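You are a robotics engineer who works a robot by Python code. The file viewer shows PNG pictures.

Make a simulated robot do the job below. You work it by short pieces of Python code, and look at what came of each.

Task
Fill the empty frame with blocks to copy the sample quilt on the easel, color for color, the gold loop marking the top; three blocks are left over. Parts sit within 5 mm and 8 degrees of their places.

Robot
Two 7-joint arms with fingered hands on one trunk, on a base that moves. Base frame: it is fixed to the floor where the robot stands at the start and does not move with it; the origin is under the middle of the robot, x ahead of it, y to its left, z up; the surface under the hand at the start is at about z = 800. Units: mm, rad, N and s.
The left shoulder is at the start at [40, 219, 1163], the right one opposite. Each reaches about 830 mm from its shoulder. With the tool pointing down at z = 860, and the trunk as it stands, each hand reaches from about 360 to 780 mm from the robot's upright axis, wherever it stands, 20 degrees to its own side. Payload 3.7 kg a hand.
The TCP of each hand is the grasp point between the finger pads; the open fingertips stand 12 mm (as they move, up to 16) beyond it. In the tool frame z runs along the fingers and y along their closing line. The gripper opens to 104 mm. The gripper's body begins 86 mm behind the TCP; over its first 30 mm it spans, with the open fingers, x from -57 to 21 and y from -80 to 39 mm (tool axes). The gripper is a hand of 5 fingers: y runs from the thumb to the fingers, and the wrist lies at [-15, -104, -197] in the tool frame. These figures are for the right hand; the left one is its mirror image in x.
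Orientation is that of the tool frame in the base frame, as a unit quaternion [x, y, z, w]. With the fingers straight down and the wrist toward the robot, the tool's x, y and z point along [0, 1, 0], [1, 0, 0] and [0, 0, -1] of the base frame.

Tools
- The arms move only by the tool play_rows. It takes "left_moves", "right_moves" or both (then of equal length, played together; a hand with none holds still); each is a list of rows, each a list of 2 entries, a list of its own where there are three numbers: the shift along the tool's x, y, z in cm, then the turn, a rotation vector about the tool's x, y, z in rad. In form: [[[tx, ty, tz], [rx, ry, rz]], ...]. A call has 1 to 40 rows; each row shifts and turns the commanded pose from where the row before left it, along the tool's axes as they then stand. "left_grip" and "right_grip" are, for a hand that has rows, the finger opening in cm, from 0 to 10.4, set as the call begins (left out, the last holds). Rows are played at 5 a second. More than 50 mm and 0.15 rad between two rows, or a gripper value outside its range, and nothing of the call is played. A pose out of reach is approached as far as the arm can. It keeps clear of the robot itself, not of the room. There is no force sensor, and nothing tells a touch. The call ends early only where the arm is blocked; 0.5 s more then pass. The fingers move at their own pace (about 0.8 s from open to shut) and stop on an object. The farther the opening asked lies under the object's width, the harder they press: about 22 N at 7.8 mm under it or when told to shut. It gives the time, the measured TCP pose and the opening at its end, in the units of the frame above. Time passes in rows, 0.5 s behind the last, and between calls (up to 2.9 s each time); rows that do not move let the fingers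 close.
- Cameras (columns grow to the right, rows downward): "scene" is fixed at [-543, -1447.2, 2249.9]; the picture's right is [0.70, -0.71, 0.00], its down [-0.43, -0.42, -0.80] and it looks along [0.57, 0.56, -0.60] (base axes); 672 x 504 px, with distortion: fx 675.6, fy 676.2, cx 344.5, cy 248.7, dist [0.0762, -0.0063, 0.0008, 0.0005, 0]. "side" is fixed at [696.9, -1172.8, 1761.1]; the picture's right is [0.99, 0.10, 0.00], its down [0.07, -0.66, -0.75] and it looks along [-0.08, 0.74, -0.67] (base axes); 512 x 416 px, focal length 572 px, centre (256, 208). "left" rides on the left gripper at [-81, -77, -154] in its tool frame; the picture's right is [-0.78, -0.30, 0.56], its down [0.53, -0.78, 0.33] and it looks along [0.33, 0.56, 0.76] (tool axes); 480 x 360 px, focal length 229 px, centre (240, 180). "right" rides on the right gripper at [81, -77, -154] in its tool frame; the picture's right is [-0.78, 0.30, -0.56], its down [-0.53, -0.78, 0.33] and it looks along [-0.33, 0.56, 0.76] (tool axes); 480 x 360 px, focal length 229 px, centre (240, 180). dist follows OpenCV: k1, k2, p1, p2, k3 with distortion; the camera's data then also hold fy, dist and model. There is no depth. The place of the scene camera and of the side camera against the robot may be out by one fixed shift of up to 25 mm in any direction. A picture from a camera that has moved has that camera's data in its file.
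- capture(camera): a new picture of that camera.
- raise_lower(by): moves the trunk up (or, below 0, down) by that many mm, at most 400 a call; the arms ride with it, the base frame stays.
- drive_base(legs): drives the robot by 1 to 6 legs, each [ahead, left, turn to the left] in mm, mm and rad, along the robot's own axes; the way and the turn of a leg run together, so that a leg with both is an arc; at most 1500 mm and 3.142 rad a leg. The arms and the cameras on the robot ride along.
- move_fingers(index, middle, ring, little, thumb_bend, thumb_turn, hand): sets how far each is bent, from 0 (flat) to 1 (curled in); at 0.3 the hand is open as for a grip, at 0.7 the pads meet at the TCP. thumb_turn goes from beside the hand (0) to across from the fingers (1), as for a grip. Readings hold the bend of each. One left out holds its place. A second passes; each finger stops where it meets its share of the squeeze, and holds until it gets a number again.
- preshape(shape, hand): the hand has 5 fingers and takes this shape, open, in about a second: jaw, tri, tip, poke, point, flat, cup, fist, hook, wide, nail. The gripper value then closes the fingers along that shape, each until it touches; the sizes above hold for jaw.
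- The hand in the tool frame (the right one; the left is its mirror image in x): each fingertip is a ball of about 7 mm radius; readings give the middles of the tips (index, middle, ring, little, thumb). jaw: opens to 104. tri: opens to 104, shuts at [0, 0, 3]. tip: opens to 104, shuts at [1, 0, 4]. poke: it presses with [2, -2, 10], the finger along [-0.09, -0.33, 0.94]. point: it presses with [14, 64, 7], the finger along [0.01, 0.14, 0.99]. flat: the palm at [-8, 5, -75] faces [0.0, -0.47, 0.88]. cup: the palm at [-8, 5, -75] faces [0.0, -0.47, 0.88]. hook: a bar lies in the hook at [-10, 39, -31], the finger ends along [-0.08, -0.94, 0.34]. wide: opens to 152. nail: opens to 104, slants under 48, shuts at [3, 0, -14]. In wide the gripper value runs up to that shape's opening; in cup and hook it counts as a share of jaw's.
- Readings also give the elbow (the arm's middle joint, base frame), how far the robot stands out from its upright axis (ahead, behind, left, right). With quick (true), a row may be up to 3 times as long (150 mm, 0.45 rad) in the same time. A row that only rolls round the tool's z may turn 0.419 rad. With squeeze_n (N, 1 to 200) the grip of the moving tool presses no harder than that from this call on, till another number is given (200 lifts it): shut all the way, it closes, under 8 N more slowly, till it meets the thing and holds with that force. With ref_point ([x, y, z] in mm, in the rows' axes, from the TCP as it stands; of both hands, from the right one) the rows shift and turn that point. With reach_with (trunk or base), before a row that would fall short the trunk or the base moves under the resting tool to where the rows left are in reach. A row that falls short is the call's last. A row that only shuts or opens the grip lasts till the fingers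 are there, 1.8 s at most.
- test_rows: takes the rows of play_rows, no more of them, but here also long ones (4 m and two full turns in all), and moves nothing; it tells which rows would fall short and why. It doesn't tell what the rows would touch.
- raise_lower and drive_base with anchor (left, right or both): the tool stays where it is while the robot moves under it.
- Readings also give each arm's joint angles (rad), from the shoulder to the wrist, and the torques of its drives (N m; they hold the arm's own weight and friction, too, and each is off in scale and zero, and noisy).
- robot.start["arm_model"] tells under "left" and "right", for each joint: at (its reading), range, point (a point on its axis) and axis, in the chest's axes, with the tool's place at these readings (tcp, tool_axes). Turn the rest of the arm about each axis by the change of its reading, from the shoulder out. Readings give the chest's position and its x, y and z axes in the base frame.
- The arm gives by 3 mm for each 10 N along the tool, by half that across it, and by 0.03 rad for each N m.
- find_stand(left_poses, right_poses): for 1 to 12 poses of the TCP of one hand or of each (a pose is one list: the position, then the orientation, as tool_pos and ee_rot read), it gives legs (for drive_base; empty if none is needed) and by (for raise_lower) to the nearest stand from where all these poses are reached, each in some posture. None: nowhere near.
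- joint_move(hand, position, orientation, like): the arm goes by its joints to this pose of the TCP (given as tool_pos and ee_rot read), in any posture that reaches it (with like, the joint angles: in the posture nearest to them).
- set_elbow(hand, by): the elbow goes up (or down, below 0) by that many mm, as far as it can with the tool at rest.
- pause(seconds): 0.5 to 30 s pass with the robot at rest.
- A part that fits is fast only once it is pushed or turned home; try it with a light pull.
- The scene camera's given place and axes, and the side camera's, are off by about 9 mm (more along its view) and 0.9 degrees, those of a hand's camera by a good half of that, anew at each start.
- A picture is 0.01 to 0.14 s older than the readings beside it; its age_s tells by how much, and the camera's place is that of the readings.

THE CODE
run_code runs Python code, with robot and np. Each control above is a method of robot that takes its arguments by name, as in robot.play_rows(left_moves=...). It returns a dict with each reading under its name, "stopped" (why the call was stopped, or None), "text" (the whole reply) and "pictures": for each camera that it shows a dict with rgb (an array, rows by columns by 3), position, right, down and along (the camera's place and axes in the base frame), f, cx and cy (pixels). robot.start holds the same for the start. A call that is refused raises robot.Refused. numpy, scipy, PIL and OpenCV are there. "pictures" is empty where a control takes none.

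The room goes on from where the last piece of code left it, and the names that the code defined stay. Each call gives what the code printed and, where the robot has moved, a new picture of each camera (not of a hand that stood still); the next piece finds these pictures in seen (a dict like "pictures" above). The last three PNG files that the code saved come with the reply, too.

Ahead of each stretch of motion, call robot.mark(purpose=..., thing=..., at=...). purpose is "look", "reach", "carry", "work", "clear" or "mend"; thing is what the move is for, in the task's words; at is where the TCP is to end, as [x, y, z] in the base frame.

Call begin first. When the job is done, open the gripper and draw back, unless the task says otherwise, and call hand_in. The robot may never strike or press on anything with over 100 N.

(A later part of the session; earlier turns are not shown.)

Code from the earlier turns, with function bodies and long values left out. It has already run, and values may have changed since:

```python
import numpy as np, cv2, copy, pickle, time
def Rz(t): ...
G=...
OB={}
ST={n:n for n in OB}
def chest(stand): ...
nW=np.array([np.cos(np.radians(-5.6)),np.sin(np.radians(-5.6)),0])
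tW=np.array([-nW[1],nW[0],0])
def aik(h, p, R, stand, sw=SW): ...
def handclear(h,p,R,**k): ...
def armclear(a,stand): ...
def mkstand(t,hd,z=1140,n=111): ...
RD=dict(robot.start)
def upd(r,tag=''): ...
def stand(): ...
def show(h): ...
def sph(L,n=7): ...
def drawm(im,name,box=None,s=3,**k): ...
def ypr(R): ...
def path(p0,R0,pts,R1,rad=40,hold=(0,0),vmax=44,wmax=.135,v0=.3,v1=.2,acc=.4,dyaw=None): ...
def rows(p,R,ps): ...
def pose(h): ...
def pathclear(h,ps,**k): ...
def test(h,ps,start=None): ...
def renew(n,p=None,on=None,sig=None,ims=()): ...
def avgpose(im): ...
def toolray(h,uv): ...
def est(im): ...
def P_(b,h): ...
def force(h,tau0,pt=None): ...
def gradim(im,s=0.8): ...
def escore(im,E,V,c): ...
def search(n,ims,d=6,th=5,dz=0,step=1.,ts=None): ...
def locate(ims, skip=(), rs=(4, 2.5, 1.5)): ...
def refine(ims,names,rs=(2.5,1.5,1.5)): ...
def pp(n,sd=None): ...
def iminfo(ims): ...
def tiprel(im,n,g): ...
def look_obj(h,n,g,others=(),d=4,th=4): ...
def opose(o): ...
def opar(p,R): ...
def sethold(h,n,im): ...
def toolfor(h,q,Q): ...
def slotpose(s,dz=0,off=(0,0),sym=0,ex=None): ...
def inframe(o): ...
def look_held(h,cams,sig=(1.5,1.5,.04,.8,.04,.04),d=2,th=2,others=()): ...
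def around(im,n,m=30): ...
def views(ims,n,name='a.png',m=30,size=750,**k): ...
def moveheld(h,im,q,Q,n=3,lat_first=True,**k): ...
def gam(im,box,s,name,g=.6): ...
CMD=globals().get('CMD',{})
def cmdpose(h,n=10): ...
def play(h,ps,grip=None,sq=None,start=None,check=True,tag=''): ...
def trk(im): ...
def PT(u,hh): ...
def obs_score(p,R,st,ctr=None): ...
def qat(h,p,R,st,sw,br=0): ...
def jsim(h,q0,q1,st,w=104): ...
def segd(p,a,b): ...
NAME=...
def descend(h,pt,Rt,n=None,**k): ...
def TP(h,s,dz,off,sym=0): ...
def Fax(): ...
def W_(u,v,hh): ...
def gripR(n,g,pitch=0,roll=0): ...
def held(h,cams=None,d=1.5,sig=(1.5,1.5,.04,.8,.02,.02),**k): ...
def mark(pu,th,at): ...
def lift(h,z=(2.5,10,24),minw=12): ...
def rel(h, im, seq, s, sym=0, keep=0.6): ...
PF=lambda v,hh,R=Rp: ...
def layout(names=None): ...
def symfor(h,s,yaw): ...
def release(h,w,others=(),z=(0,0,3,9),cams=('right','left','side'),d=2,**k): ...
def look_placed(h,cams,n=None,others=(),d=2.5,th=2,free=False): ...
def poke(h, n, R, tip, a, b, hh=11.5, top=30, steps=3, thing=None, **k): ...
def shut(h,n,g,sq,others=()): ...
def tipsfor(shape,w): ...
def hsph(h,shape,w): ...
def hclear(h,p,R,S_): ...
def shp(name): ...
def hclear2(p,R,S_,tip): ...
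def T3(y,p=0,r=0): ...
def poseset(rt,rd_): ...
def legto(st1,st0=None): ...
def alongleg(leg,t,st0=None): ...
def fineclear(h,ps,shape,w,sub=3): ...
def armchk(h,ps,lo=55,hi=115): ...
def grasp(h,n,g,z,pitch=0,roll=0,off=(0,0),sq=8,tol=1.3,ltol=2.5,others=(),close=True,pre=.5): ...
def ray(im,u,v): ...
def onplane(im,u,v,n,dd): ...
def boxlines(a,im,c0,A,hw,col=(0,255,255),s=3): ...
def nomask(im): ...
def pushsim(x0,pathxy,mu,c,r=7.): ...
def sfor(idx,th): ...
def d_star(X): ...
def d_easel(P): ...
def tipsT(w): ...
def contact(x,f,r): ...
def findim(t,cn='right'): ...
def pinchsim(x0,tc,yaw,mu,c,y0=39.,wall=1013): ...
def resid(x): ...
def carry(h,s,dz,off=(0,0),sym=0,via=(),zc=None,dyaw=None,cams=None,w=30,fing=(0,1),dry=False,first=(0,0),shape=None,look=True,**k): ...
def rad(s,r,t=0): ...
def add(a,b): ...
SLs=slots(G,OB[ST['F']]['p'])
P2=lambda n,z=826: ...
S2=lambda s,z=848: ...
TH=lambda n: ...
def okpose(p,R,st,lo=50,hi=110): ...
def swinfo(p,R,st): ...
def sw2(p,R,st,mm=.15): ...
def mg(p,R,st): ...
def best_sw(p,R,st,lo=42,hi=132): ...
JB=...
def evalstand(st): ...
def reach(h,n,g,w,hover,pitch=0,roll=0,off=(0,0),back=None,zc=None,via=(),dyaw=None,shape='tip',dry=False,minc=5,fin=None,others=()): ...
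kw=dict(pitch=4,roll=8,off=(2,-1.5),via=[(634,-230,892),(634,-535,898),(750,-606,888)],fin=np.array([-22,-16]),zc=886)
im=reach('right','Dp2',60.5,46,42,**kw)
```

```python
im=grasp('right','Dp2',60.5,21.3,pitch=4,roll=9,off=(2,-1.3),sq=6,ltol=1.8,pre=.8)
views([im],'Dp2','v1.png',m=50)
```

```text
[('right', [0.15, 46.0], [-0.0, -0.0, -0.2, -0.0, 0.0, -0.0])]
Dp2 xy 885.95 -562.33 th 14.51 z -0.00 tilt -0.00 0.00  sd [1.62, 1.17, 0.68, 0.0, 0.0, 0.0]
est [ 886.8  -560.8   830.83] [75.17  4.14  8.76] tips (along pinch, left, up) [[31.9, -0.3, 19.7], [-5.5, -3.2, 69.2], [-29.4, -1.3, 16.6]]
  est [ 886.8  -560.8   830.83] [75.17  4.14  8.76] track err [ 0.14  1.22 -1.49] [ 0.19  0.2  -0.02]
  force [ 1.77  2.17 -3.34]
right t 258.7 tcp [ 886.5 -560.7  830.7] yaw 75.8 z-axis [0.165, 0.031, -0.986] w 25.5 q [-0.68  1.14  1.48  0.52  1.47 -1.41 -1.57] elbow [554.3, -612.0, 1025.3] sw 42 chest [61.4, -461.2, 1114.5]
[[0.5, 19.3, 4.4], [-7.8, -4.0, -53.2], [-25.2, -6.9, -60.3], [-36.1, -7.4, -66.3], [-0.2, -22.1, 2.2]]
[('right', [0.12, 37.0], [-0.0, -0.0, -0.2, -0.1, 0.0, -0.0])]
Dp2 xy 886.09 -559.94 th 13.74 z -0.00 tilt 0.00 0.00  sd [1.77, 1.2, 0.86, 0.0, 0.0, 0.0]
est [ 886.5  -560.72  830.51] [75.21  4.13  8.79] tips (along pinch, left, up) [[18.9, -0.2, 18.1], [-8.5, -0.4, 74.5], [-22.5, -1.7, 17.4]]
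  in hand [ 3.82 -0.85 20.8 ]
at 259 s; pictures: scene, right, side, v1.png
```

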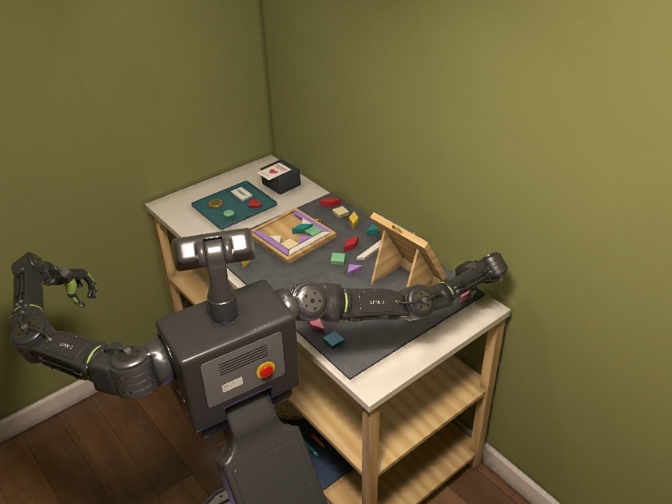

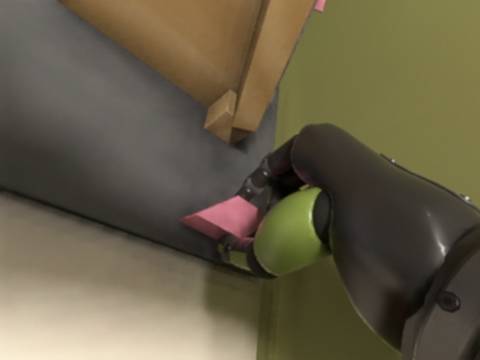

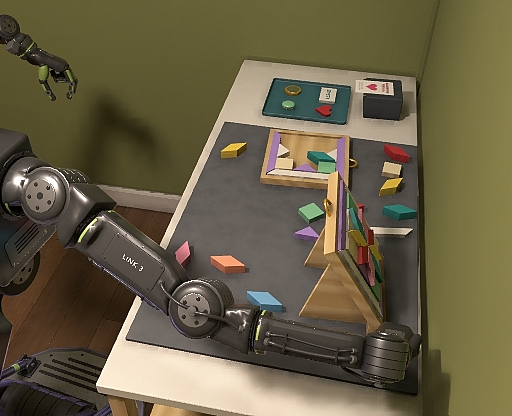

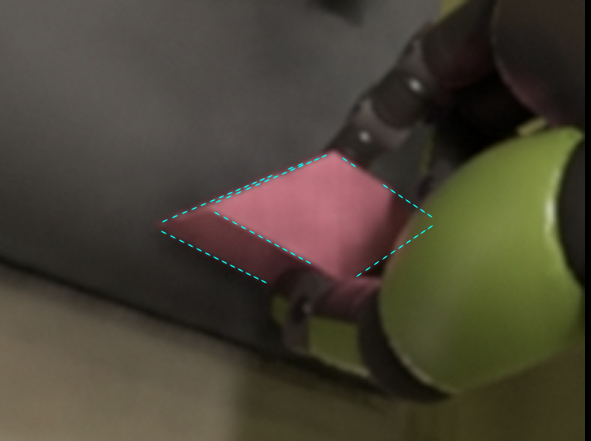

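```python
stE=mkstand(135,38,1160,n=110); print(stE)
def armsph(h,p,R,st,sws):
    a=aik(h,p,R,st,np.radians(sws)); P,r=hsph(h,'tri',40); Ps=[p+P@R.T]; rs=[r]
    for E in a['E']:
        P,r=sph([(a['S'],E,62,62),(E,a['W'],58,46)],8); Ps.append(P); rs.append(r)
    return np.concatenate(Ps),np.concatenate(rs)
RP=[(S2('Bleft',842),T3(-91.7)),(S2('Bleft',880),T3(-91.7)),(S2('D6',880),T3(-52)),(S2('D7',880),T3(-42)),(S2('Stl',880),T3(-2)),(S2('Sbl',880),T3(-2)),(S2('Tleft',880),T3(88)),(S2('D4',880),T3(38,0,20)),(P2('Dy1'),T3(97)),(S2('D6',880),T3(128)),(S2('D5',880),T3(-7))]
RS=[armsph('right',p,R,stE,[60,90,125]) for p,R in RP]; RSP=np.concatenate([x[0] for x in RS]); RSr=np.concatenate([x[1] for x in RS])
from scipy.spatial.distance import cdist
res=[]
for x in(500,550,600,650):
  for y in(300,340,380,420):
    for z in(930,960):
      for yw in(-75,-60,-45,-30):
        for pi in(0,15,30):
          for ro in(0,12,24):
            p=np.array([x,y,z],float); R=T3(yw,pi,ro); s=obs_score(p,R,stE)
            if s is None or s[0]<.97 or s[5]<50 or s[4]<890: continue
            a=aik('left',p,R,stE,np.radians([60,80,100]))
            if a is None or a['d']>585 or np.maximum(*a['m']).min()<.25: continue
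            L=armsph('left',p,R,stE,[70,90]); cl=(cdist(L[0],RSP)-L[1][:,None]-RSr).min(); wl=(712-L[0]@tW-L[1]).min()
            if cl<55 or wl<35: continue
            res.append((x,y,z,yw,pi,ro,s[1],s[2],cl,wl,a['d']))
for r in sorted(res,key=lambda r:r[6]/np.sin(np.radians(r[7]))**.7)[:10]: print([round(float(v)) for v in r])
```

```text
(np.float64(123.61583432776126), np.float64(122.65449646650332), np.float64(0.6632251157578453), 1160)
[550, 340, 960, -30, 0, 12, 455, 40, 65, 67, 485]
[550, 340, 930, -30, 0, 12, 437, 37, 74, 68, 487]
[550, 340, 960, -30, 0, 24, 468, 39, 70, 71, 513]
[550, 340, 930, -30, 0, 24, 449, 36, 81, 72, 516]
[550, 340, 960, -45, 0, 12, 467, 39, 57, 80, 516]
[600, 380, 960, -30, 0, 24, 472, 39, 58, 97, 574]
[550, 340, 930, -45, 0, 12, 449, 36, 68, 81, 517]
[500, 300, 930, -30, 0, 24, 454, 36, 59, 56, 457]
[600, 380, 930, -30, 0, 24, 454, 36, 70, 97, 576]
[550, 300, 930, -30, 15, 24, 440, 34, 60, 56, 467]
at 259 s; pictures: none, as the robot has not moved
```

```python
def play2(psr,psl,**k):
    n=max(len(psr),len(psl)); psr=psr+[psr[-1]]*(n-len(psr)); psl=psl+[psl[-1]]*(n-len(psl))
    rw={'right':rows(*CMD['right'],psr),'left':rows(*CMD['left'],psl)}; kk={h+'_moves':rw[h] for h in rw}
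    t=robot.test_rows(**kk)['text']
    if not t.startswith('every row'): raise RuntimeError(t)
    r=upd(robot.play_rows(**kk,**k),'both'); CMD['right']=psr[-1]; CMD['left']=psl[-1]
    if r['stopped']: print(r['text']); raise RuntimeError('stopped')
base=lambda:(RD['robot x, y, heading'][0],RD['robot x, y, heading'][1],RD['robot x, y, heading'][2],RD['chest position'][2])
def xfer(p,R,s0,s1):
    c0,R0=chest(s0); c1,R1=chest(s1); return c1+R1@R0.T@(p-c0),R1@R0.T@R
pL,RL=xfer(np.array([558,338,942.]),T3(-30,0,12),stE,base()); print(pL,np.degrees(ypr(RL)))
lift('right',z=(2.5,8,16),minw=22)
p0,R0=CMD['right']; pa=np.array([640,-455,892.]); Ra=T3(62,4,9)
psr=path(p0,R0,[np.r_[p0[:2]+[-20,-20],888],[750,-602,890],[636,-560,892],pa],Ra,rad=[20,60,60],hold=(28,0),v0=.15,v1=.15,acc=.3)
psl=path(*CMD['left'],[pL],RL,v0=.2,v1=.15,acc=.3)
print(len(psr),len(psl),fineclear('right',psr,'tip',28)); armchk('right',psr,42,110)
leg=legto(stE,base()); print(leg); s0=base(); s1=(*s0[:3],1160.)
for t in np.linspace(0,1,7):
    st=alongleg(leg,t,s1); pr,Rr=xfer(pa,Ra,s0,st); pl,Rl=xfer(pL,RL,s0,st); print(np.round(st[:3],2),round(np.r_[st[:2],0]@nW),'R',pr.round(),round(handclear('right',pr,Rr)),'L',pl.round(),round(handclear('left',pl,Rl)))
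mark('carry',NAME['Dp'],np.r_[SLs['D1'][1][:2],850]); play2(psr,psl); show('right'); show('left')
```

```text
[268.72 -24.57 896.5 ] [ 7.97 -0.   12.  ]
width 25.5 [[0.5, 19.3, 4.4], [-8.7, -3.4, -58.1]] [-0.2, -22.1, 2.2]
12 12 (array([34.7, 29. ]), array([0., 0.]))
[(595, 62), (589, 69), (569, 92), (531, 86), (490, 69), (447, 56), (401, 46), (355, 35), (321, 23), (308, 15), (302, 11), (300, 9)]
[534.9768994129429, 268.86091405544204, -0.6627748842421548]
[  58.8  -461.6     1.33] 107 R [ 640. -455.  938.] 55 L [269. -25. 942.] 483
[  42.35 -363.23    1.22] 80 R [ 621. -421.  938.] 73 L [299.  48. 942.] 502
[  36.85 -263.64    1.11] 64 R [ 605. -385.  938.] 88 L [337. 117. 942.] 461
[  42.36 -164.05    0.99] 59 R [ 594. -347.  938.] 100 L [383. 181. 942.] 381
[ 58.81 -65.68   0.88] 65 R [ 587. -308.  938.] 107 L [435. 240. 942.] 307
[86.01 30.28  0.77] 82 R [ 584. -269.  938.] 111 L [494. 292. 942.] 239
[123.62 122.65   0.66] 110 R [ 586. -230.  938.] 112 L [558. 338. 942.] 178
right t 263.2 tcp [ 640.8 -453.   890.1] yaw 62.9 z-axis [0.165, -0.012, -0.986] w 25.5 q [-0.73  0.43  1.5   2.24  1.21 -1.53 -0.39] elbow [382.9, -691.7, 908.5] sw 44 chest [61.8, -462.3, 1114.8]
left t 263.2 tcp [267.4 -26.2 898.4] yaw 8.0 z-axis [0.03, -0.205, -0.978] w 29.5 q [ 1.41  0.25 -1.43  1.42  1.63 -1.01 -0.03] elbow [-128.8, -58.1, 1070.4] sw 80 chest [61.8, -462.3, 1114.8]
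at 263 s; pictures: scene, right, left, side
```

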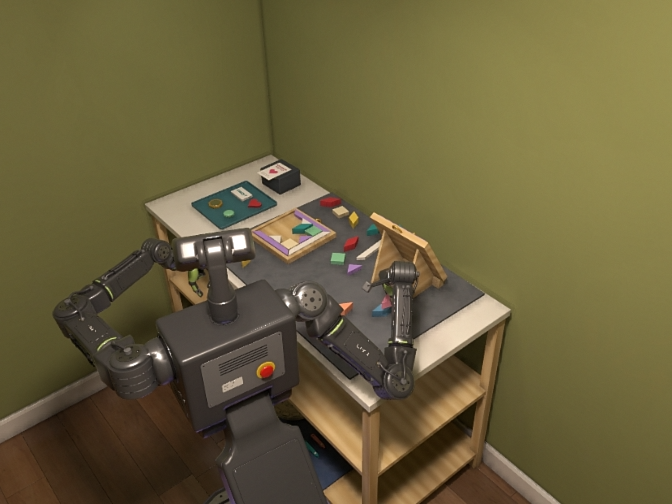

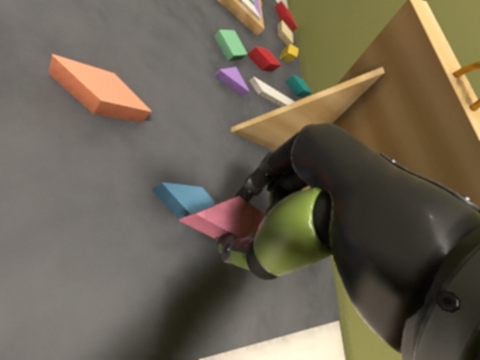

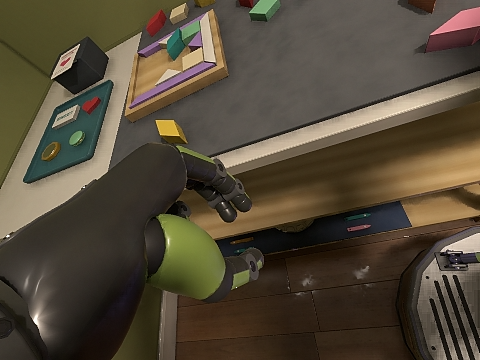

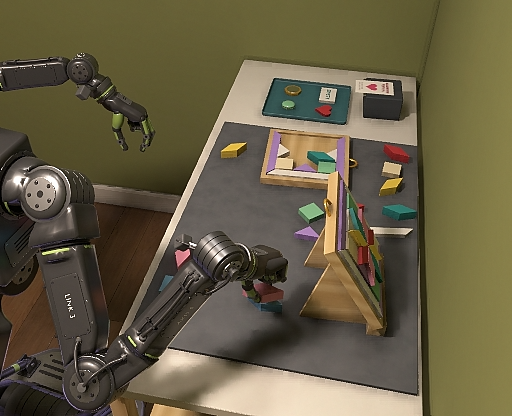

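```python
mark('carry',NAME['Dp'],np.r_[SLs['D1'][1][:2],850]); r=upd(robot.raise_lower(by=47),'raise')
leg=legto(stE,base()); r=upd(robot.drive_base(legs=[leg]),'driveE'); print([l for l in r['text'].split('\n') if not l.startswith(('left','right'))]); show('right'); show('left'); print(stand(),stE)
cmdpose('right'); cmdpose('left')
```

```text
['clock: 268.2', 'trunk travel left (down, up): [-397.0, 75.0]', 'robot x, y, heading: [121.8, 122.6, 0.665]', 'stands out: [556.0, 346.0, 344.0, 614.0]', 'chest position: [123.5, 118.8, 1159.9]', 'chest axes: [[0.7823, 0.6229, -0.0009], [-0.6229, 0.7823, 0.0015], [0.0017, -0.0006, 1.0]]']
right t 268.2 tcp [ 586.1 -231.   938.2] yaw 25.1 z-axis [0.125, -0.111, -0.986] w 24.0 q [-0.73  0.43  1.51  2.24  1.22 -1.54 -0.38] elbow [238.0, -257.6, 949.8] sw 42 chest [123.5, 118.8, 1159.9]
left t 268.2 tcp [554.1 336.2 946.3] yaw -29.9 z-axis [-0.105, -0.18, -0.978] w 29.5 q [ 1.42  0.25 -1.43  1.42  1.64 -1.01 -0.03] elbow [224.3, 556.9, 1117.9] sw 80 chest [123.5, 118.8, 1159.9]
(123.5, 118.8, 0.665, 1159.9) (np.float64(123.61583432776126), np.float64(122.65449646650332), np.float64(0.6632251157578453), 1160)
cmd right [ 585.21 -230.72  938.03] [24.36  3.93  8.93] res 0.33 9
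cmd left [553.71 336.6  945.52] [-29.92  -0.02  12.01] res 0.13 10
at 268 s; pictures: scene, right, left, side
```

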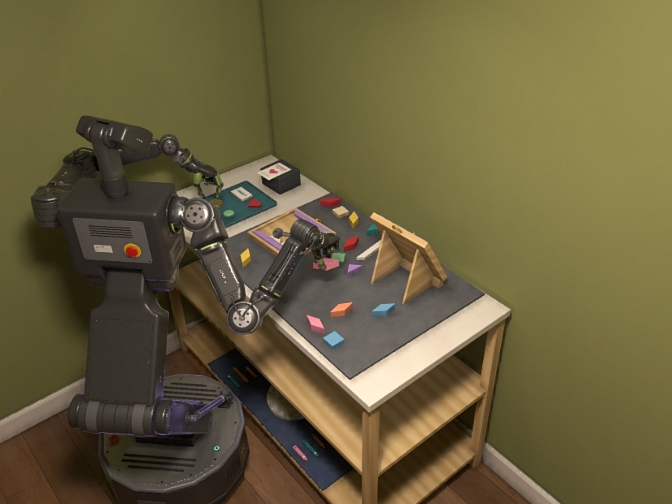

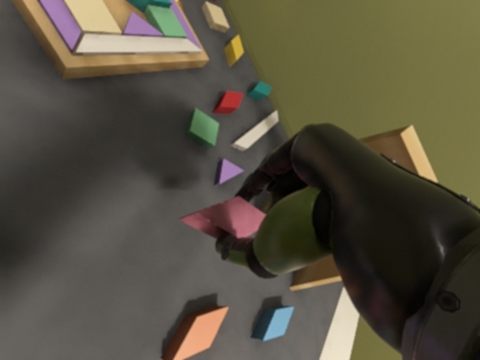

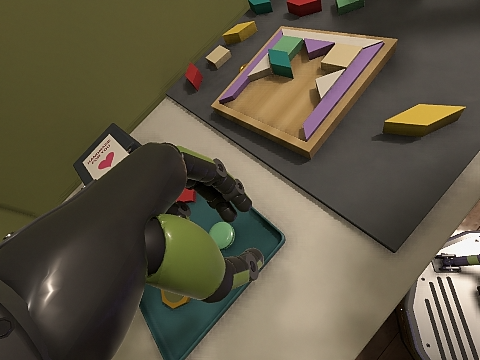

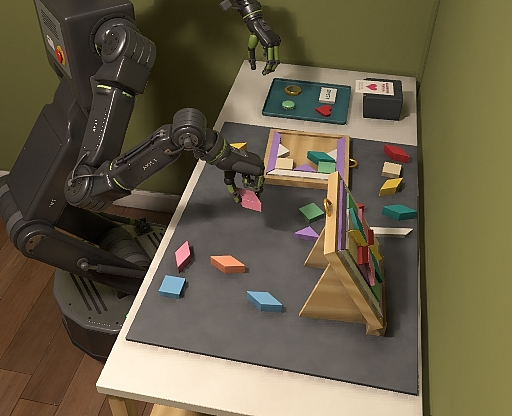

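```python
sy=symfor('right','D1',-7); pt,Rt=TP('right','D1',27,(-3.5,-1),sy); p0,R0=CMD['right']
ps=path(p0,R0,[[690,-30,905],np.r_[pt[:2],895],pt],Rt,rad=[40,16],hold=(0,16),v0=.2,v1=.1,acc=.3); print(len(ps),fineclear('right',ps,'tip',28),np.degrees(ypr(Rt))); armchk('right',ps,42,110)
mark('carry',NAME['Dp'],TP('right','D1',4,(0,0),sy)[0]); play('right',ps); show('right'); print(RD['right_fingertips'])
new=held('right',d=3,sig=(2,2,.05,.8,.04,.04),others=('Dt1',)); layout(['Dt1','Sg1','Tp1'])
```

```text
11 (array([109.5, 256.7]), array([2.33, 9.67])) [-7.76  4.13  8.79]
[(297, 90), (287, 92), (274, 79), (264, 56), (263, 36), (273, 29), (293, 30), (319, 33), (339, 34), (347, 30), (348, 28)]
right t 271.5 tcp [721.9  40.4 875.1] yaw -7.2 z-axis [0.052, -0.159, -0.986] w 25.6 q [ 0.18  0.75 -0.05  2.09  0.13 -1.84  0.89] elbow [472.7, -154.8, 936.7] sw 44 chest [124.4, 119.4, 1159.7]
[[0.5, 19.3, 4.4], [-8.7, -3.9, -58.7], [-25.2, -5.2, -66.3], [-37.6, -4.4, -71.0], [0.6, -22.1, 3.2]]
[('right', [0.28, 635.0], [0.9, 0.1, -0.7, 1.0, -0.1, -1.4]), ('left', [0.2, 529.0], [0.7, 1.1, 0.6, 0.1, -1.7, -0.1]), ('side', [0.18, 390.0], [0.0, 0.0, 0.0, 0.0, 0.0, 0.0])]
Dp2 xy 720.85 43.20 th -71.08 z 853.13 tilt 0.22 -0.84  sd [0.47, 0.7, 0.6, 0.53, 0.97, 0.86]
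  vs predicted [-2.71  2.18 -1.85 -0.14  0.12 -0.85]
Dt1 xy 748.59 64.62 th 157.47 z -0.00 tilt 0.00 -0.00  sd [0.41, 0.23, 0.42, 0.0, 0.0, 0.0]
  est [722.85  40.47 874.43] [-7.76  4.1   8.69] track err [1.32 0.27 1.8 ] [ 0.1   0.01 -0.01]
  in hand [ 5.62 -3.82 20.46]
  bottom [[26.5, -78.0, 28.7], [27.9, -32.9, 28.9], [-2.9, 0.1, 28.6], [-4.4, -45.1, 28.4]]
Dt1 [[-0.2, -1.9], [32.7, -32.9], [77.9, -31.5], [45.0, -0.6]]
Sg1 [[32.5, -78.4], [78.2, -79.2], [78.9, -33.6], [33.3, -32.8]]
Tp1 [[30.9, -79.5], [-0.8, -47.2], [-33.1, -78.9]]
at 271 s; pictures: scene, right, side, v1.png
```

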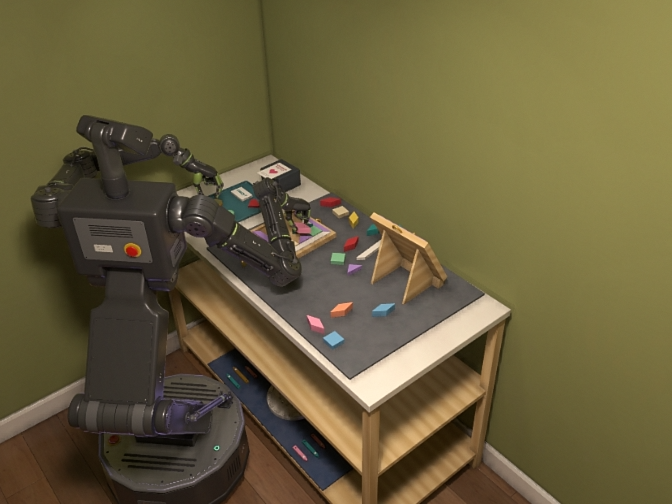

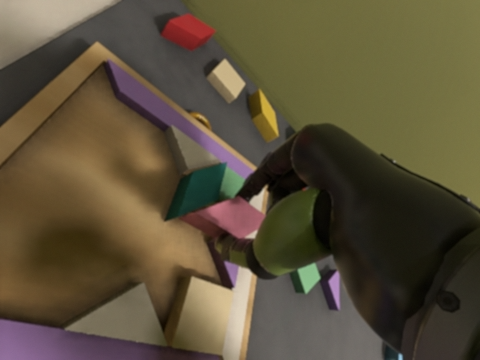

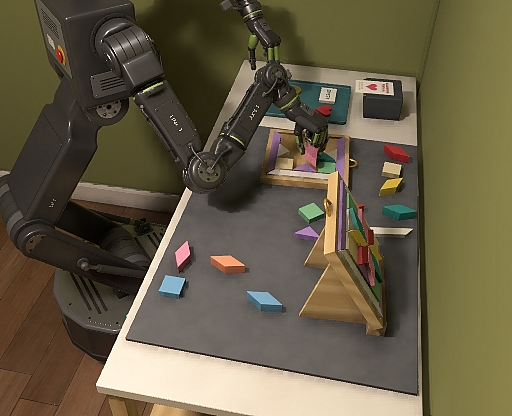

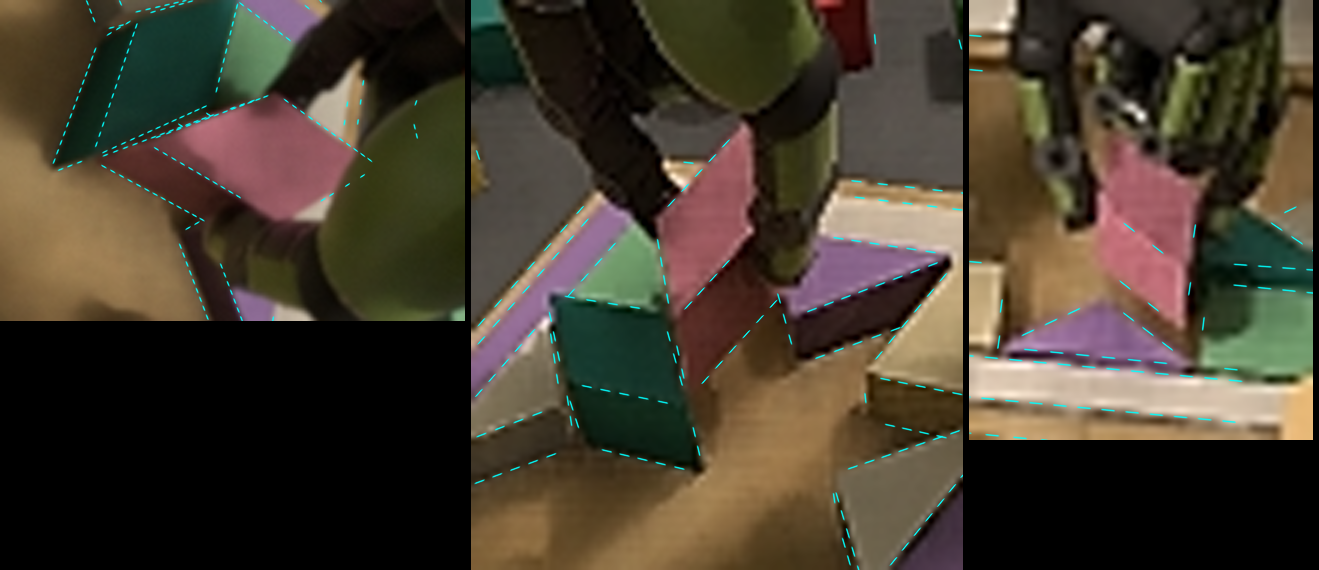

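```python
ps=rel('right',new[0],[(23,(-3.5,-1.4)),(19,(-3,-1.3)),(18.3,(0.3,-1.1)),(18.3,(3.0,-1.0))],'D1',sy,keep=.7)
tau=np.array(RD['right_joint torques']); play('right',ps); print(force('right',tau)[0]); new=held('right',d=1.5,others=('Dt1',)); layout(['Dt1'])
```

```text
[-0.72 -0.06 -0.07]
[('right', [0.31, 666.0], [0.2, 0.4, 0.5, 0.9, 0.7, 0.8]), ('left', [0.2, 524.0], [0.2, 0.8, 0.7, -0.6, 0.1, -0.2]), ('side', [0.17, 392.0], [0.0, 0.0, 0.0, 0.0, 0.0, 0.0])]
Dp2 xy 728.13 40.34 th -68.79 z 843.72 tilt 0.12 0.26  sd [0.47, 0.74, 0.69, 0.52, 0.91, 0.84]
  vs predicted [ 0.42 -0.46  0.71 -0.68  0.09 -0.05]
Dt1 xy 749.19 64.96 th 156.64 z -0.00 tilt 0.00 0.00  sd [0.32, 0.19, 0.37, 0.0, 0.0, 0.0]
  est [730.19  38.19 865.66] [-6.    2.97  9.02] track err [-0.02  0.44  2.86] [ 0.13  0.32 -0.28]
  in hand [ 5.34 -3.38 21.22]
  bottom [[35.4, -80.0, 19.1], [35.1, -34.9, 19.2], [2.9, -3.2, 19.4], [3.2, -48.3, 19.3]]
Dt1 [[0.6, -1.0], [33.1, -32.4], [78.2, -31.7], [45.8, -0.3]]
at 273 s; pictures: scene, right, side, v1.png
```

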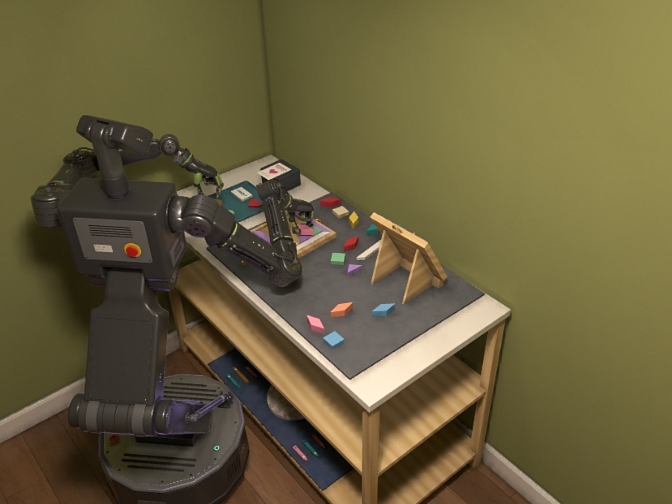

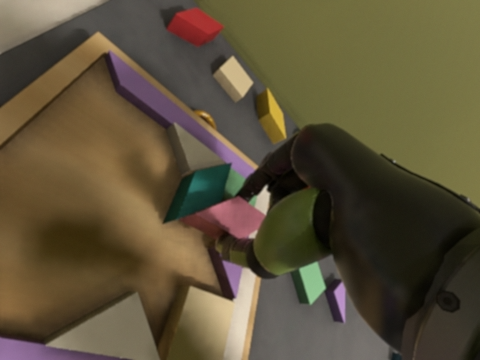

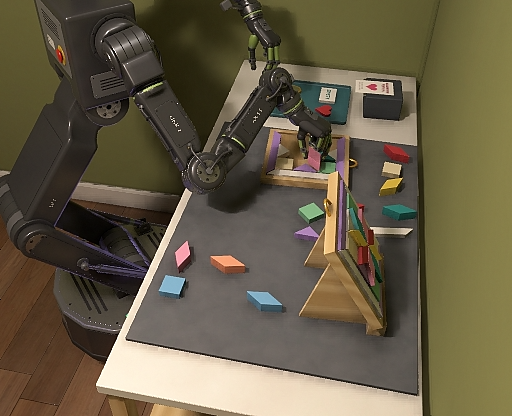

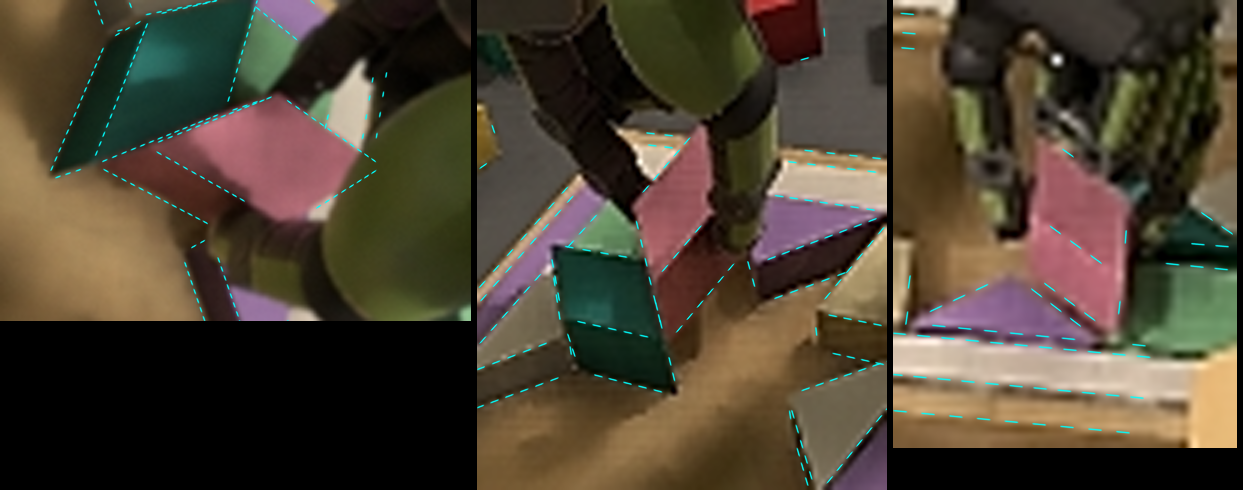

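```python
ps=rel('right',new[0],[(18.3,(0,0.4)),(17.5,(-1.4,1.0)),(15,(-1.4,1.1)),(11,(-1.2,1.0)),(7,(-1.0,.6)),(5.8,(-.9,.4))],'D1',sy,keep=.8)
tau=np.array(RD['right_joint torques']); play('right',ps); print(force('right',tau)[0]); new=held('right',d=1.5,others=('Dt1',)); layout(['Dt1'])
```

```text
[-0.19  0.34  1.48]
[('right', [0.31, 636.0], [1.3, -0.5, -0.0, 0.3, -0.1, 0.4]), ('left', [0.19, 509.0], [0.2, 0.7, 0.6, -0.6, 0.2, 0.0]), ('side', [0.18, 384.0], [0.0, 0.0, 0.0, 0.0, 0.0, 0.0])]
Dp2 xy 725.42 40.89 th -68.19 z 830.13 tilt -0.05 -0.24  sd [0.46, 0.8, 0.75, 0.55, 0.92, 0.85]
  vs predicted [-0.28 -0.47  0.57  0.23  0.18 -0.22]
Dt1 xy 749.33 65.00 th 156.58 z -0.00 tilt 0.00 0.00  sd [0.32, 0.19, 0.36, 0.0, 0.0, 0.0]
  est [727.65  39.36 851.87] [-6.03  3.29  9.34] track err [ 0.8  -0.2   1.92] [-0.1   0.31  0.18]
  in hand [ 4.8  -3.6  21.07]
  bottom [[33.1, -79.4, 5.7], [32.3, -34.2, 5.7], [-0.3, -2.9, 5.5], [0.5, -48.0, 5.6]]
Dt1 [[0.8, -0.9], [33.2, -32.4], [78.4, -31.7], [46.0, -0.3]]
at 274 s; pictures: scene, right, side, v1.png
```

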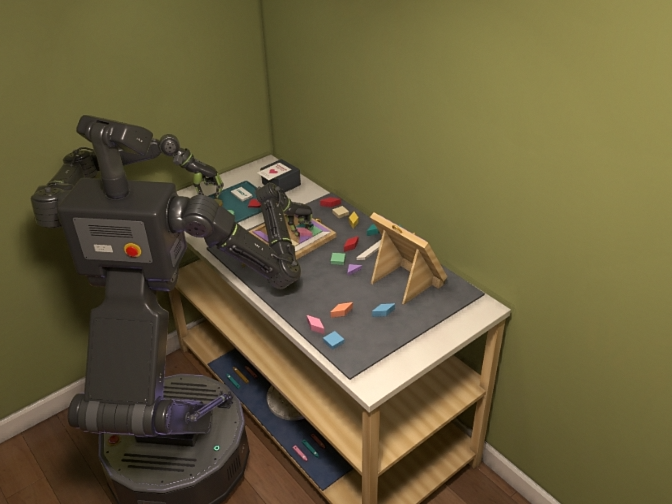

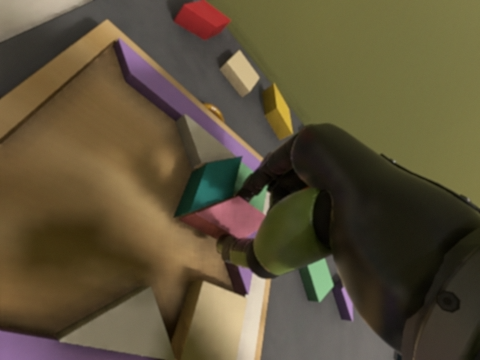

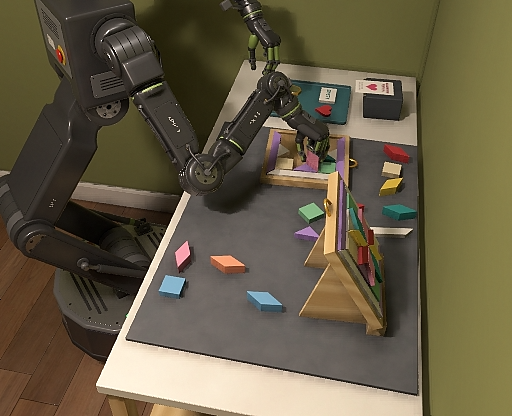

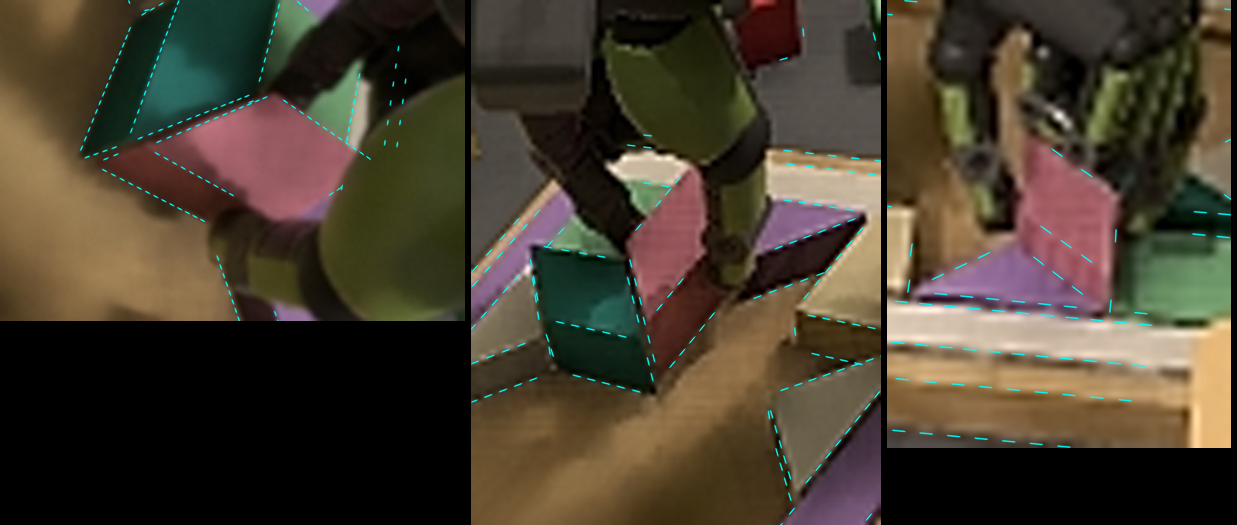

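```python
new=release('right',40,z=(0,0,4,13),d=3,others=('Dt1',))
```

```text
right t 276.0 tcp [725.9  41.  863.8] yaw -5.5 z-axis [0.042, -0.166, -0.985] w 39.2 q [ 0.17  0.75 -0.05  2.06  0.14 -1.8   0.86] elbow [468.2, -157.9, 930.7] sw 44 chest [124.4, 119.4, 1159.7]
[('right', [0.3, 684.0], [0.7, -0.2, 0.2, 0.8, 0.2, -0.5]), ('left', [0.2, 528.0], [0.2, 0.7, 0.6, -0.6, 0.1, -0.1]), ('side', [0.18, 388.0], [0.0, 0.0, 0.0, 0.0, 0.0, 0.0])]
Dp2 xy 725.50 40.56 th -69.63 z -0.00 tilt -0.00 0.00  sd [0.2, 0.32, 0.38, 0.0, 0.0, 0.0]
Dp2 [[32.2, -80.1], [32.5, -35.0], [0.8, -2.8], [0.5, -48.0]]
Dt1 [[0.7, -0.9], [33.2, -32.4], [78.4, -31.7], [45.9, -0.2]]
  est [726.59  40.76 863.99] [-6.03  3.29  9.32] track err [-0.26  1.2   1.04] [-0.08  0.3   0.18]
at 276 s; pictures: scene, right, side, v1.png
```

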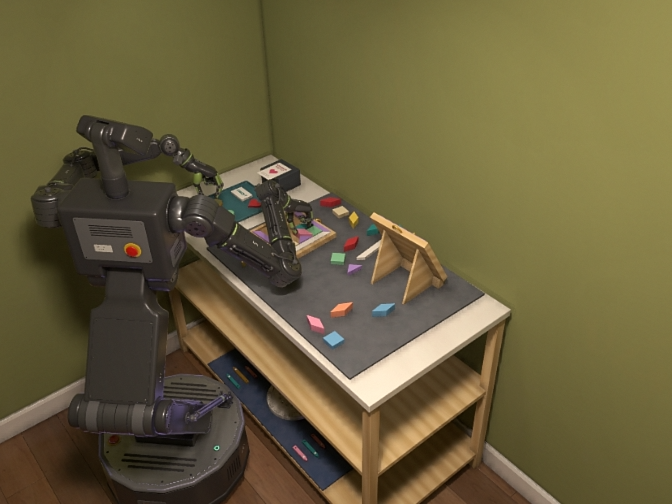

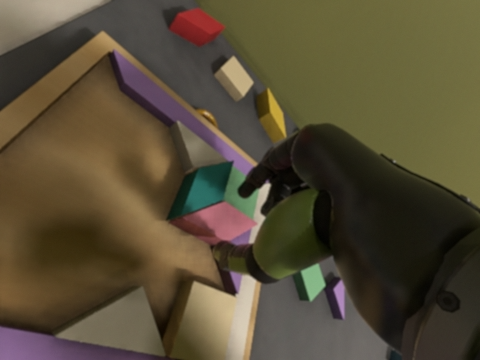

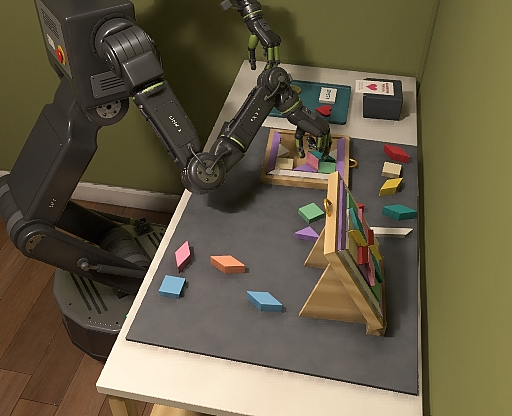

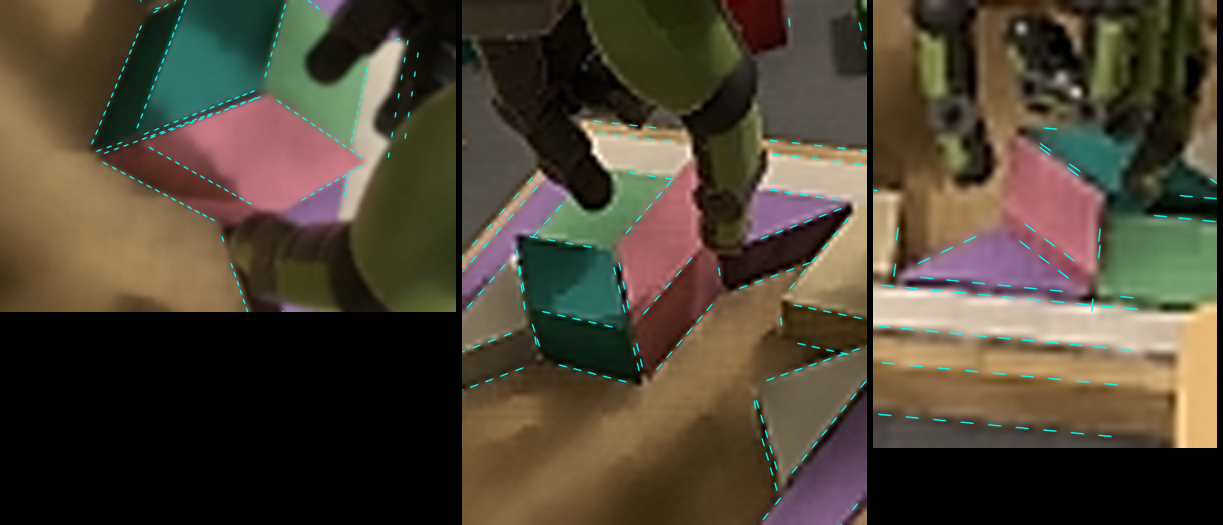

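```python
p0,R0=CMD['right']; pp('Bw2')
for ro in(.3,3.5):
    Rp_=gripR('Bw2',90,1,ro); Rb=T3(-91.7,1,ro)
    seq=[(p0+[0,0,25],R0),(P2('Bw2',884),Rp_),(P2('Bw2',822),Rp_),(P2('Bw2',884),Rp_),(S2('Bleft',884),Rb),(S2('Bleft',841),Rb),(S2('Bleft',836),T3(-91.7,-12,ro))]
    r=robot.test_rows(right_moves=rows(p0,R0,seq)); print(ro,np.degrees(ypr(Rp_)),r['text'][:700]); print([best_sw(p,R,stand()) for p,R in seq[2:]])
```

```text
Bw2 xy 876.14 -182.77 th -176.12 z 0.00 tilt -0.00 -0.00
0.3 [-86.12   1.     0.3 ] every row is in reach
right fingertips at the last pose, as now bent (base frame): [[711.0, 148.0, 827.0], [703.0, 168.0, 883.0], [687.0, 169.0, 893.0], [676.0, 169.0, 899.0], [713.0, 201.0, 840.0]]
[(np.float64(586.1684606196661), np.float64(0.6046863743619335), np.float64(42.0), np.float64(132.0)), (np.float64(574.1770873957149), np.float64(0.5034001814721427), np.float64(42.0), np.float64(126.0)), (np.float64(523.7040960908772), np.float64(0.166683385147659), np.float64(126.0), np.float64(132.0)), (np.float64(532.0705848043642), np.float64(0.15896073183995352), np.float64(126.0), np.float64(132.0)), (np.float64(501.88665785583424), np.float64(0.12376124170935565), 0, 0)]
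3.5 [-86.12   1.     3.5 ] every row is in reach
right fingertips at the last pose, as now bent (base frame): [[711.0, 148.0, 827.0], [706.0, 168.0, 884.0], [691.0, 169.0, 894.0], [679.0, 169.0, 901.0], [713.0, 201.0, 839.0]]
[(np.float64(596.5377640071681), np.float64(0.581209835705609), np.float64(42.0), np.float64(132.0)), (np.float64(584.809452396823), np.float64(0.48548206522523474), np.float64(42.0), np.float64(126.0)), (np.float64(532.1133641381855), np.float64(0.2190081194212219), np.float64(114.0), np.float64(132.0)), (np.float64(540.3118448135111), np.float64(0.2161475606156138), np.float64(108.0), np.float64(132.0)), (np.float64(511.5135654520688), np.float64(0.191863226484287), np.float64(90.0), np.float64(126.0))]
at 276 s; pictures: scene, side
```

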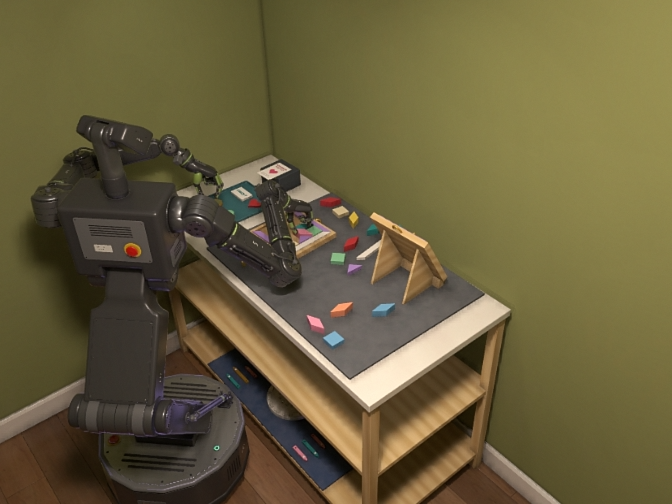

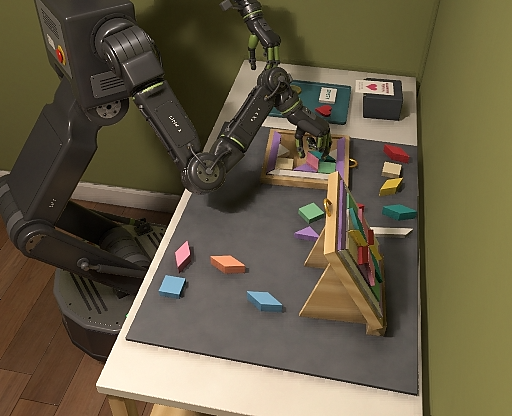

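```python
mark('reach',NAME['Bw'],P2('Bw2',822)); r=upd(robot.preshape(shape='tri',hand='right'),'tri')
im=reach('right','Bw2',90,36,34,pitch=1,roll=2,off=(1.5,0),shape='tri',zc=888,fin=np.array([-6,8]))
drawm(im,'a.png',s=3,pts=False)
```

```text
rows 15 clear (array([26.9, 23.5]), array([15.67, 14.67]))
[(353, 28), (352, 35), (367, 40), (385, 45), (403, 51), (421, 57), (440, 65), (460, 73), (480, 82), (502, 93), (526, 107), (552, 116), (575, 111), (585, 105), (587, 104), (591, 104)]
right t 280.5 tcp [ 876.2 -184.4  842.6] yaw -86.2 z-axis [-0.037, -0.021, -0.999] w 37.4 q [ 0.8   0.77  0.08  0.74 -0.23 -1.72  1.47] elbow [566.4, -92.1, 1016.8] sw 26 chest [124.0, 119.4, 1160.4]
[[8.5, 25.3, 4.7], [-8.9, 25.2, 3.9], [-24.7, -6.9, -55.3], [-36.4, -7.8, -62.5], [0.1, -26.6, 3.1]]
[('right', [0.26, 280.0], [0.5, -1.6, -0.2, -0.1, -0.4, 1.7])]
Bw2 xy 875.64 -183.17 th -176.07 z 0.00 tilt -0.00 -0.00  sd [0.44, 0.27, 0.25, 0.0, 0.0, 0.0]
est [ 876.73 -186.04  842.43] [-86.09   1.14   2.17] tips (along pinch, left, up) [[28.3, 9.2, 28.6], [28.2, -8.1, 30.0], [-23.6, 0.9, 29.4]]
  moved [-0.49 -0.4   0.05]
  est [ 876.73 -186.04  842.43] [-86.09   1.14   2.17] track err [ 0.49 -1.77 -0.93] [-0.15  0.16  0.04]
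at 281 s; pictures: scene, right, side, a.png
```

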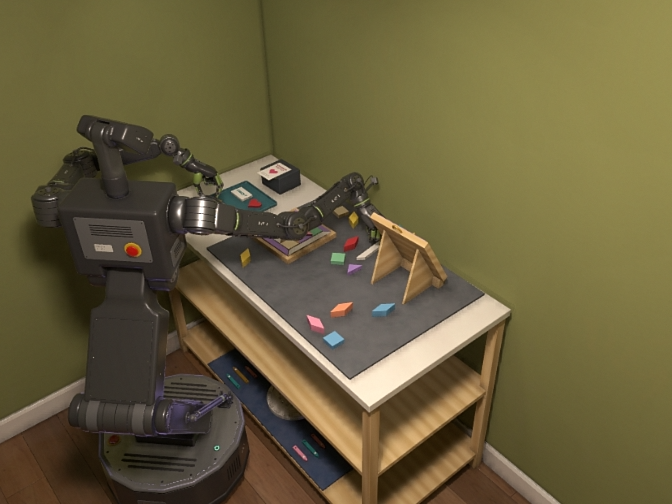

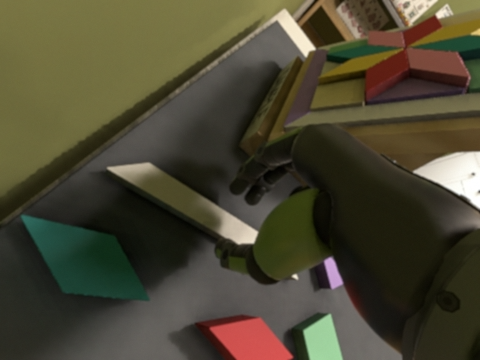

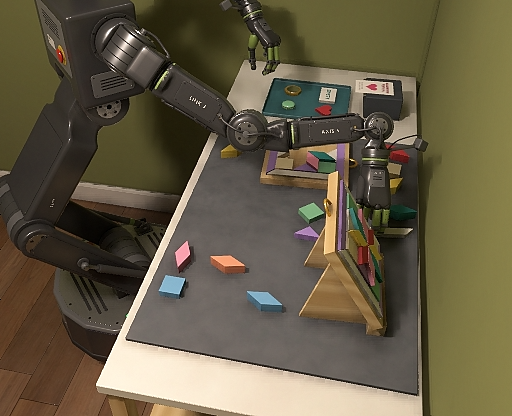

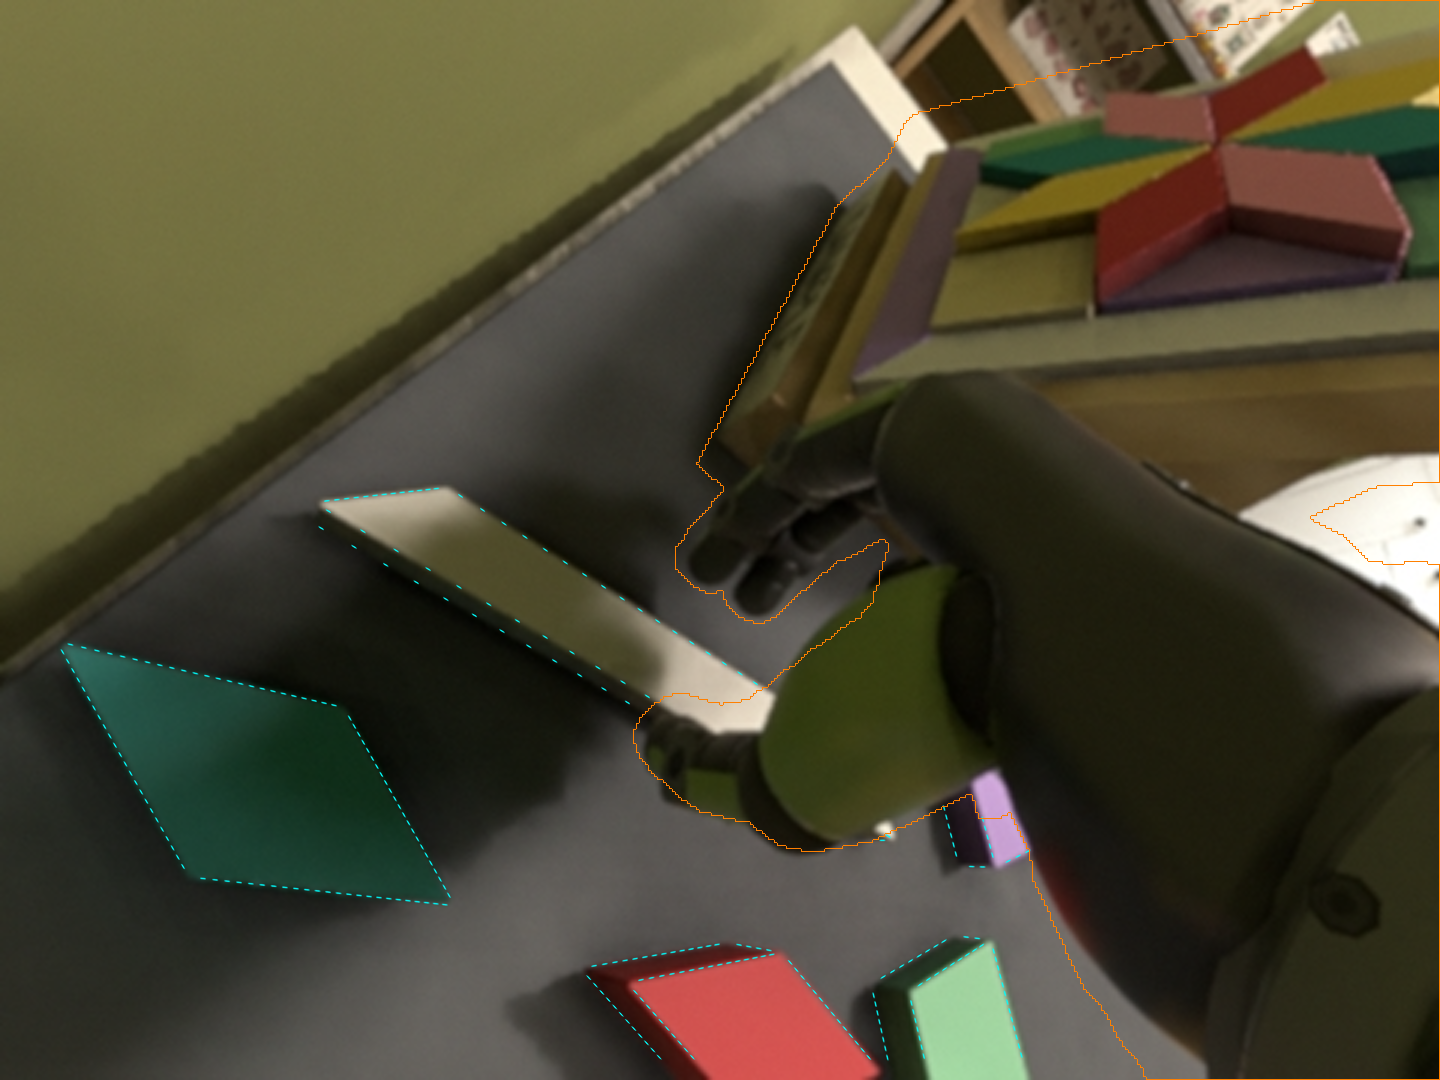

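```python
gam(im,(270,0,480,150),8,'b.png',g=.55)
im=grasp('right','Bw2',90,13.0,pitch=1,roll=2,off=(1.5,0),sq=6,tol=.9,ltol=3,pre=.7)
views([im],'Bw2','v1.png',m=20,size=900)
```

```text
[('right', [0.27, 278.0], [-0.2, -0.6, -1.1, 0.1, -1.1, 1.8])]
Bw2 xy 875.67 -183.15 th -176.09 z 0.00 tilt -0.00 -0.00  sd [0.38, 0.24, 0.21, 0.0, 0.0, 0.0]
est [ 875.36 -183.46  822.24] [-86.07   1.12   2.15] tips (along pinch, left, up) [[25.7, 8.0, 8.4], [25.6, -9.4, 9.8], [-26.2, -0.4, 9.3]]
  est [ 875.36 -183.46  822.24] [-86.07   1.12   2.15] track err [-0.05 -0.03 -0.78] [-0.13  0.14  0.  ]
  force [-0.1   0.06  0.3 ]
right t 282.9 tcp [ 875.8 -183.1  823. ] yaw -86.1 z-axis [-0.037, -0.021, -0.999] w 19.2 q [ 0.79  0.76  0.08  0.7  -0.23 -1.67  1.5 ] elbow [564.2, -87.9, 1014.3] sw 26 chest [124.0, 119.4, 1160.4]
[[9.3, 13.5, 3.4], [-9.5, 13.9, 4.1], [-24.7, -6.8, -55.0], [-36.4, -7.8, -62.5], [-0.8, -19.8, 2.7]]
[('right', [0.26, 274.0], [-0.4, -0.5, -0.8, 0.2, -1.1, 1.8])]
Bw2 xy 875.50 -179.93 th -175.90 z 0.00 tilt -0.00 -0.00  sd [0.37, 0.24, 0.21, 0.0, 0.0, 0.0]
est [ 875.39 -183.57  822.18] [-86.08   1.09   2.16] tips (along pinch, left, up) [[17.2, 8.8, 9.3], [17.6, -10.0, 9.3], [-16.1, -1.2, 9.8]]
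  in hand [ 0.84 -3.87 12.72]
at 283 s; pictures: scene, right, side, b.png, v1.png
```

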